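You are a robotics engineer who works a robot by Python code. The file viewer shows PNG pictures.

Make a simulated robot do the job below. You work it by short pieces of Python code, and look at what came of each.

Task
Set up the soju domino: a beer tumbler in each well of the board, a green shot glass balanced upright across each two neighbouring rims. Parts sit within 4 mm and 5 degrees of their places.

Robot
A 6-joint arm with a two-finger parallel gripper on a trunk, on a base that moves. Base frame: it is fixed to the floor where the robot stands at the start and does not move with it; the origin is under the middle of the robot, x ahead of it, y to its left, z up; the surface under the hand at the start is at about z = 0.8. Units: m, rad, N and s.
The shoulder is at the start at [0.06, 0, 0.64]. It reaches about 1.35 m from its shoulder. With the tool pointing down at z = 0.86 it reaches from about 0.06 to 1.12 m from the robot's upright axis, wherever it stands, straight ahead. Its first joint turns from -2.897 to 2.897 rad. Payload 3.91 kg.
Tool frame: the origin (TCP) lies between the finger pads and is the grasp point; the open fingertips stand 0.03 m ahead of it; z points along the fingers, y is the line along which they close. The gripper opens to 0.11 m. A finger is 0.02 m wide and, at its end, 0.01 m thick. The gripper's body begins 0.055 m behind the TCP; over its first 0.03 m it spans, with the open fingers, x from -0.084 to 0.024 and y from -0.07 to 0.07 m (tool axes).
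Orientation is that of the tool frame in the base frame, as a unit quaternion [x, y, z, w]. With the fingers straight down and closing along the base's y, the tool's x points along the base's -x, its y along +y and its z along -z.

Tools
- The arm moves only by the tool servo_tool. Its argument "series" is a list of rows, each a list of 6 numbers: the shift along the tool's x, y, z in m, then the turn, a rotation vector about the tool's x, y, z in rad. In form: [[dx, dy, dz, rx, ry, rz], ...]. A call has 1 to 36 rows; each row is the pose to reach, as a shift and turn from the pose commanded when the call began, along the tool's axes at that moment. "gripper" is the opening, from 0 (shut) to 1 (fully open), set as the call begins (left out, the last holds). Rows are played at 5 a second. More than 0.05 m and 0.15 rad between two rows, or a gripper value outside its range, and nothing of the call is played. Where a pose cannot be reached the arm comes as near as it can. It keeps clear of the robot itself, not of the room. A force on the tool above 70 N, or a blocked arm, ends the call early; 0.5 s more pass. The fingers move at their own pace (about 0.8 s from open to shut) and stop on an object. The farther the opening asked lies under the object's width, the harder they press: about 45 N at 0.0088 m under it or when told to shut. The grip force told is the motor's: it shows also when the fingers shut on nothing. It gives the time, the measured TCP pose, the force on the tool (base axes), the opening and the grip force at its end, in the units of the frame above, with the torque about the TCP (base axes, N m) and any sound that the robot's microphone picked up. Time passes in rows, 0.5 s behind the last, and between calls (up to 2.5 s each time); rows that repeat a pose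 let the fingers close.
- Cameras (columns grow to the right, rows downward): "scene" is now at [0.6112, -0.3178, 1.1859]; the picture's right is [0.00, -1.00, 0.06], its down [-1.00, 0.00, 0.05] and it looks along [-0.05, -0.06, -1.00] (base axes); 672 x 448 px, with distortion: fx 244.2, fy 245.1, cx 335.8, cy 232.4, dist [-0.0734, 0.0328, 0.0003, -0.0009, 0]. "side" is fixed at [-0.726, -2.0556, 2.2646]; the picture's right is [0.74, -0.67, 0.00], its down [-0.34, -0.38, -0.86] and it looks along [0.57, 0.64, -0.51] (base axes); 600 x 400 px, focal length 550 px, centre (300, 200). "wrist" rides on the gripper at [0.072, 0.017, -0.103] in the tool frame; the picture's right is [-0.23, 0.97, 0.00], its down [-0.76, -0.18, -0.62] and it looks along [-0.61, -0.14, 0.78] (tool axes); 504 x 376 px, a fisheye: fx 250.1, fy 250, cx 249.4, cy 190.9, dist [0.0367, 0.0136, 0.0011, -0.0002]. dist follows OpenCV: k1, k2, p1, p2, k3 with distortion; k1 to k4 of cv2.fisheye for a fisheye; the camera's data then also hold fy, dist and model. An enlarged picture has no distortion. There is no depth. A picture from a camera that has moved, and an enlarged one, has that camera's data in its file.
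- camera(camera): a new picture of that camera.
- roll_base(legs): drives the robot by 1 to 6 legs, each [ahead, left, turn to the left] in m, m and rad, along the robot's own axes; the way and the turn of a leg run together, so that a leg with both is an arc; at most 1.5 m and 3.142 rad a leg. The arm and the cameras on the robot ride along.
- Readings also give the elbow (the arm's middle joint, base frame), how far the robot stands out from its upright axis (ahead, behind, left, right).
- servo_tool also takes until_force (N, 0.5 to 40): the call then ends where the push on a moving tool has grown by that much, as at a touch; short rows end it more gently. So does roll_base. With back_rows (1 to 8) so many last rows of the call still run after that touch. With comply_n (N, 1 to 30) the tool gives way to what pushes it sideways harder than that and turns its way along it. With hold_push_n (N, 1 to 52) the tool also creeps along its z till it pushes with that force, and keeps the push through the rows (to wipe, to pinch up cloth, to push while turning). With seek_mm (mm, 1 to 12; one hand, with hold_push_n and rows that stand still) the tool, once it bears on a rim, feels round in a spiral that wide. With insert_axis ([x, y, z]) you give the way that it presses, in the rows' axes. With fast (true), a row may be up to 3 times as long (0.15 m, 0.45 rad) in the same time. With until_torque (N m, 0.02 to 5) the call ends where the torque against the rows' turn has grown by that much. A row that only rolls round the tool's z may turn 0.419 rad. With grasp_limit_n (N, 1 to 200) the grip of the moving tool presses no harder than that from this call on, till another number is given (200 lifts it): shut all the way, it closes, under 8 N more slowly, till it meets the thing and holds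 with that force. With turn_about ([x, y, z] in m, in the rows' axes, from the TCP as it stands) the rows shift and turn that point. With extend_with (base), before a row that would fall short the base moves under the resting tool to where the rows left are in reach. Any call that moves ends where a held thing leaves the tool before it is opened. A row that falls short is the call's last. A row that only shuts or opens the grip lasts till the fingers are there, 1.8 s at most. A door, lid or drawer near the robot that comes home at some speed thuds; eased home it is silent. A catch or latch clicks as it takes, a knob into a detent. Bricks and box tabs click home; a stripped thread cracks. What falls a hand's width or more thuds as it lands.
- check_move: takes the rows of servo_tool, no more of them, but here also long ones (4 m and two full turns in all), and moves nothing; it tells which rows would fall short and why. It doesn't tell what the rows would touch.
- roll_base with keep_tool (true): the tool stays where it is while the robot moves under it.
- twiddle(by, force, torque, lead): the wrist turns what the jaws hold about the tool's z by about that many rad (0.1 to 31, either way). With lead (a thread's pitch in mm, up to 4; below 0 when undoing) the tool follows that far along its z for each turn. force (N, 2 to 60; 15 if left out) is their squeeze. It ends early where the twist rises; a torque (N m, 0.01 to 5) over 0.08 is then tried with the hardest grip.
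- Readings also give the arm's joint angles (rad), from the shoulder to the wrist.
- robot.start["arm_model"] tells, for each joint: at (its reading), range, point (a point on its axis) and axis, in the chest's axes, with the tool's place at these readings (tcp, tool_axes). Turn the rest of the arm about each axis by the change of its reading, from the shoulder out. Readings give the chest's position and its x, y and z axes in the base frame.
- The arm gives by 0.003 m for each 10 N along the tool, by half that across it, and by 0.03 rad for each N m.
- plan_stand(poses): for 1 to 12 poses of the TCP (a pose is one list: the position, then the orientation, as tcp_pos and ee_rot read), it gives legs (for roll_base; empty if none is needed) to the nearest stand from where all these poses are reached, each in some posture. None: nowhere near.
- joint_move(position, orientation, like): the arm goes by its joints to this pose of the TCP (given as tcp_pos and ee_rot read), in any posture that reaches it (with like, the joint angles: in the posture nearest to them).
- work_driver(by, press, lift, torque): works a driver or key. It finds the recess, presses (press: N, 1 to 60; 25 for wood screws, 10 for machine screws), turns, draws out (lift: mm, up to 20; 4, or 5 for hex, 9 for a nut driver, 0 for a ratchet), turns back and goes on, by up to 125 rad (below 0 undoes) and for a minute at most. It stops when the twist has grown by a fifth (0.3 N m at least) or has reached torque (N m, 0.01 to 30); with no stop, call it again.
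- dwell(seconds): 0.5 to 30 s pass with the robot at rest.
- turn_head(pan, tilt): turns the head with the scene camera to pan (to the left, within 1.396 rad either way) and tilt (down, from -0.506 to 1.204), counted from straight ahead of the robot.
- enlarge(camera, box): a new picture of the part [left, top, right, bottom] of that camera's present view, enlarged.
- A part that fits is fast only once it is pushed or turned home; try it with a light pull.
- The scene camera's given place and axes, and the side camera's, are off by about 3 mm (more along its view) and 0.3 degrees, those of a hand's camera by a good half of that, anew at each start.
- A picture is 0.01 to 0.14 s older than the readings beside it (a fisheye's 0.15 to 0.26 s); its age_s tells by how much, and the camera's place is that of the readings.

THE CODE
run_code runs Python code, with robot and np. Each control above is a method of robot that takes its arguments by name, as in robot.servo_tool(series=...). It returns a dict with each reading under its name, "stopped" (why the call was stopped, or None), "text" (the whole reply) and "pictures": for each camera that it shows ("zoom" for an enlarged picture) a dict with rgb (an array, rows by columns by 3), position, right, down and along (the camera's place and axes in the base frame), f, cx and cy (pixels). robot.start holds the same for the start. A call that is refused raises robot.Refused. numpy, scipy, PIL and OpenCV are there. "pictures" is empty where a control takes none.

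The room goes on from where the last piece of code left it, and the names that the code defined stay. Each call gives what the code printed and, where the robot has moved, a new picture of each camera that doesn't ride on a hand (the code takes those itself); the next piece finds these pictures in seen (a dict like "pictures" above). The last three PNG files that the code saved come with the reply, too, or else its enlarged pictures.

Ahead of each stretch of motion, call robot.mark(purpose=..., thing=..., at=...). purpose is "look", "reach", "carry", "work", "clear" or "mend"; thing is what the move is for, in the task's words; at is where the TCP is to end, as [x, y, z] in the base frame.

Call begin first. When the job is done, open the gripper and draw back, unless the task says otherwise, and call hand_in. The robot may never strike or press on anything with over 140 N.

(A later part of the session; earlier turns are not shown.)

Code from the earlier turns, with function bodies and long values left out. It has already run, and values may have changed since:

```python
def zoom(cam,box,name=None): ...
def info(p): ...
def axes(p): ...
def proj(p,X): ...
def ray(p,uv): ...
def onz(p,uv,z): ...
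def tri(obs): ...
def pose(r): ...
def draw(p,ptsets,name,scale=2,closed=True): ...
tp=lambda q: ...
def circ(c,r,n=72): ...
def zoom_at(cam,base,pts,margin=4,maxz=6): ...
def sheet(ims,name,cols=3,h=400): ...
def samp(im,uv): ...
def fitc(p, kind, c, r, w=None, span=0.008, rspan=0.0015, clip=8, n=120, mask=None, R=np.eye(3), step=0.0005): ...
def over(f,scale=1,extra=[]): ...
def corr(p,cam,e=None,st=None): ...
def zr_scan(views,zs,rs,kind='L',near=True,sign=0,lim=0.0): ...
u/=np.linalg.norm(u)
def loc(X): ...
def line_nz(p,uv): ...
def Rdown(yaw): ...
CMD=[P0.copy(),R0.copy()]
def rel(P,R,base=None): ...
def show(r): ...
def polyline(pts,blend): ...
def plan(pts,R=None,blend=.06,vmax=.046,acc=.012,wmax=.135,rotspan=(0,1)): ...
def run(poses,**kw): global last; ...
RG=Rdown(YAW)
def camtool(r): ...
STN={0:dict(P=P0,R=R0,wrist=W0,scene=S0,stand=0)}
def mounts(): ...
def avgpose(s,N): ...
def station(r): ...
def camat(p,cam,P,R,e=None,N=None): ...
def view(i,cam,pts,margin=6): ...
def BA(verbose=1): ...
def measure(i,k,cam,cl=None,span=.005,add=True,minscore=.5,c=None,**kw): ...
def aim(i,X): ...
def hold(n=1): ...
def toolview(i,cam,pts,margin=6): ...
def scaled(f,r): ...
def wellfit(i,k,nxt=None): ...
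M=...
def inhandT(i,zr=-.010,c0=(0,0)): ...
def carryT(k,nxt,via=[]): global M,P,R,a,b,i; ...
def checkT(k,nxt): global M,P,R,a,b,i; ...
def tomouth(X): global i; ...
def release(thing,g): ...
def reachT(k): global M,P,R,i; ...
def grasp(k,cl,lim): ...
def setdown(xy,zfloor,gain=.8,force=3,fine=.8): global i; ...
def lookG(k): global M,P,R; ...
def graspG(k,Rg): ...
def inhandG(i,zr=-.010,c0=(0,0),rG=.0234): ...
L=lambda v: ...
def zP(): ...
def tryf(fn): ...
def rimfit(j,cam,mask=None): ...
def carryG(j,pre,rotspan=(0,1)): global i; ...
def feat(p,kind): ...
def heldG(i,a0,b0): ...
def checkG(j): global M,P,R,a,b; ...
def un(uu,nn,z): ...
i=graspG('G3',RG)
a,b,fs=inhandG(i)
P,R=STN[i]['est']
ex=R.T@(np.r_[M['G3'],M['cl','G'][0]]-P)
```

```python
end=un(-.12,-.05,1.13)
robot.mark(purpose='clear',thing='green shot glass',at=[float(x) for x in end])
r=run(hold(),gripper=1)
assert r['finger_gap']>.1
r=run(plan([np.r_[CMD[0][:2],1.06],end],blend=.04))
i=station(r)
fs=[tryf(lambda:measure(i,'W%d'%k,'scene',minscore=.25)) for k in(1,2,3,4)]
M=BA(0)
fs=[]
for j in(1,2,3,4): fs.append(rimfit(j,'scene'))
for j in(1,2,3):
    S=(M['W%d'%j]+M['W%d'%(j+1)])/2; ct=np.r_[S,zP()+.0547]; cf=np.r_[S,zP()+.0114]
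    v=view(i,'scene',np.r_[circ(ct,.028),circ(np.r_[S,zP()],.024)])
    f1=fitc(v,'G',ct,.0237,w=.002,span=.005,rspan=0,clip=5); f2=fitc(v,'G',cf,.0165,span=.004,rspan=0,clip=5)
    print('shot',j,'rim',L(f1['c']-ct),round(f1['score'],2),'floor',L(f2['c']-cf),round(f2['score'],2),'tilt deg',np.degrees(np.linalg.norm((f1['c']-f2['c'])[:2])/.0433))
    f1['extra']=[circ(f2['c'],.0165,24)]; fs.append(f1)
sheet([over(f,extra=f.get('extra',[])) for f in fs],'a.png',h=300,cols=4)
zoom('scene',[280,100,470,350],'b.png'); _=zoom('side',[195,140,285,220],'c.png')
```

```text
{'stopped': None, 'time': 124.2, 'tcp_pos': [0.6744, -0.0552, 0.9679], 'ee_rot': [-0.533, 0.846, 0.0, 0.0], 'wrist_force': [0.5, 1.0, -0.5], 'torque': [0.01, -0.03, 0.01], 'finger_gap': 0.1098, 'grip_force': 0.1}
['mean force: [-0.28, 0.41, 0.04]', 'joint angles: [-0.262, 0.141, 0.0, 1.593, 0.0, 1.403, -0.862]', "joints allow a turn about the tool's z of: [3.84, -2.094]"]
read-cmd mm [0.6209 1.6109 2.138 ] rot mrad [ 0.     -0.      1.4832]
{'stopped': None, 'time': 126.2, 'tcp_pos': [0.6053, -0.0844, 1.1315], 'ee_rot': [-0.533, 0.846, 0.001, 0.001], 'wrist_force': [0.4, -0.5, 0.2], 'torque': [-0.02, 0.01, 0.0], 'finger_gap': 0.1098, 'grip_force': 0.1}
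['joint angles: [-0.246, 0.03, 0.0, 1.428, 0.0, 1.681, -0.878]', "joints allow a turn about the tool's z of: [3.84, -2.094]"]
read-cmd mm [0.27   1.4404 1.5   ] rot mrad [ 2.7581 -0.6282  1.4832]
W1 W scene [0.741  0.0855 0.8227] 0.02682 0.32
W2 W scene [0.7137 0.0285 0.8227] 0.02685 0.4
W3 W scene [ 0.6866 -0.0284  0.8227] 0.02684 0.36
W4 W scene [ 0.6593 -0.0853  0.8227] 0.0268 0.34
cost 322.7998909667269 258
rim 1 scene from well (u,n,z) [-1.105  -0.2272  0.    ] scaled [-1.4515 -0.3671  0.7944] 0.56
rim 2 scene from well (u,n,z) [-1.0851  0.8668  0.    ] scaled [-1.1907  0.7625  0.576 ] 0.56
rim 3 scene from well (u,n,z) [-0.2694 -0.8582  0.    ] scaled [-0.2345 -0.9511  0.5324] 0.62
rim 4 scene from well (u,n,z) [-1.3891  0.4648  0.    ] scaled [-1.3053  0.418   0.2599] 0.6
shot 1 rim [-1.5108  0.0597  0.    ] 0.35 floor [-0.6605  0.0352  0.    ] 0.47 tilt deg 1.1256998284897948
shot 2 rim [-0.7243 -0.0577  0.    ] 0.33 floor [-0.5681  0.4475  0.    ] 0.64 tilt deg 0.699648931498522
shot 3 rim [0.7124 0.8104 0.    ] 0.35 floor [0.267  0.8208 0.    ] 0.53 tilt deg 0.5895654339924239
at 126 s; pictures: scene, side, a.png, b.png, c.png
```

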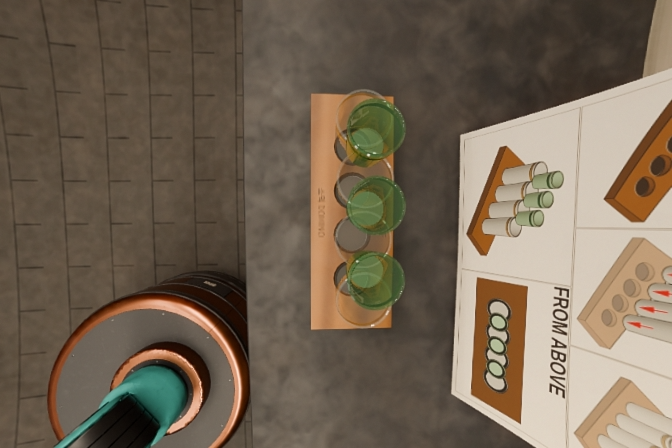

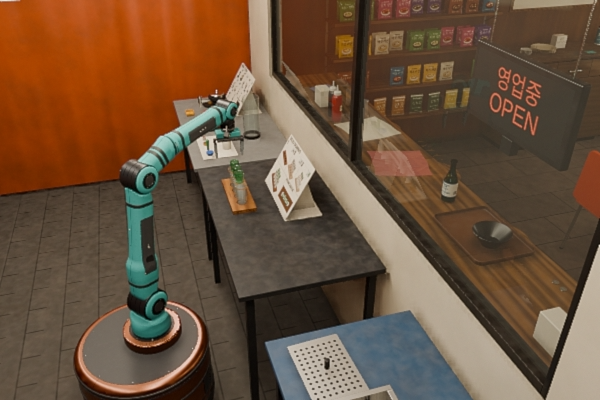

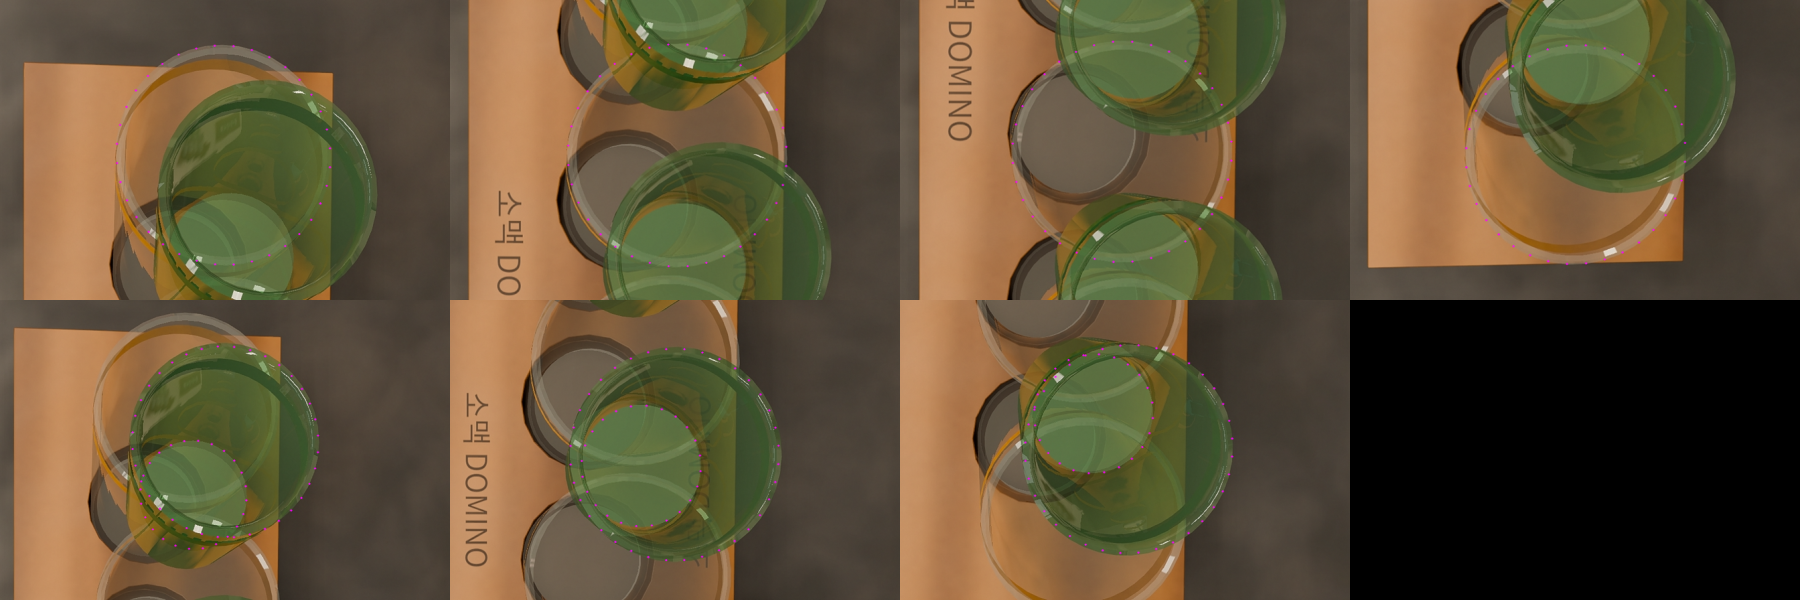

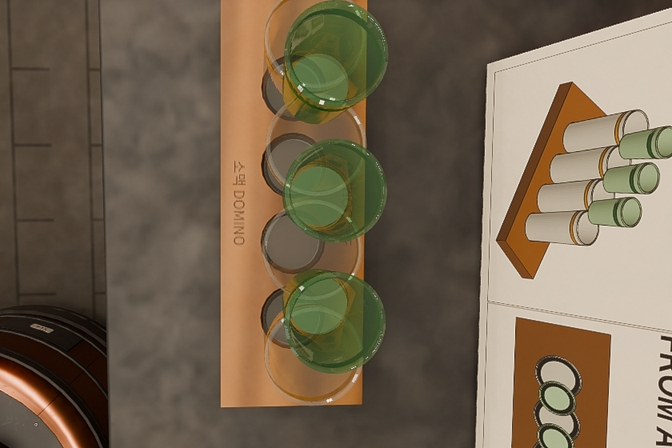

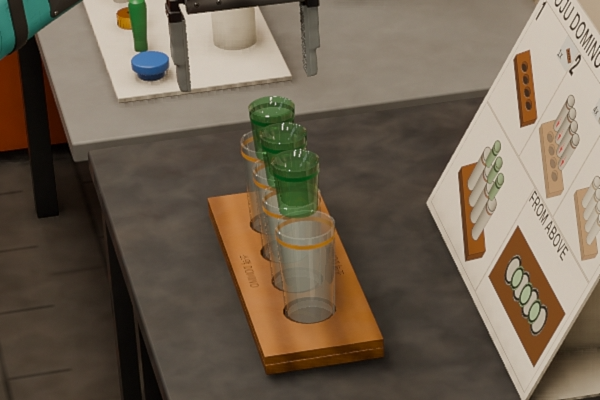

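Request:
hand_in()

```text
Handed in.
```

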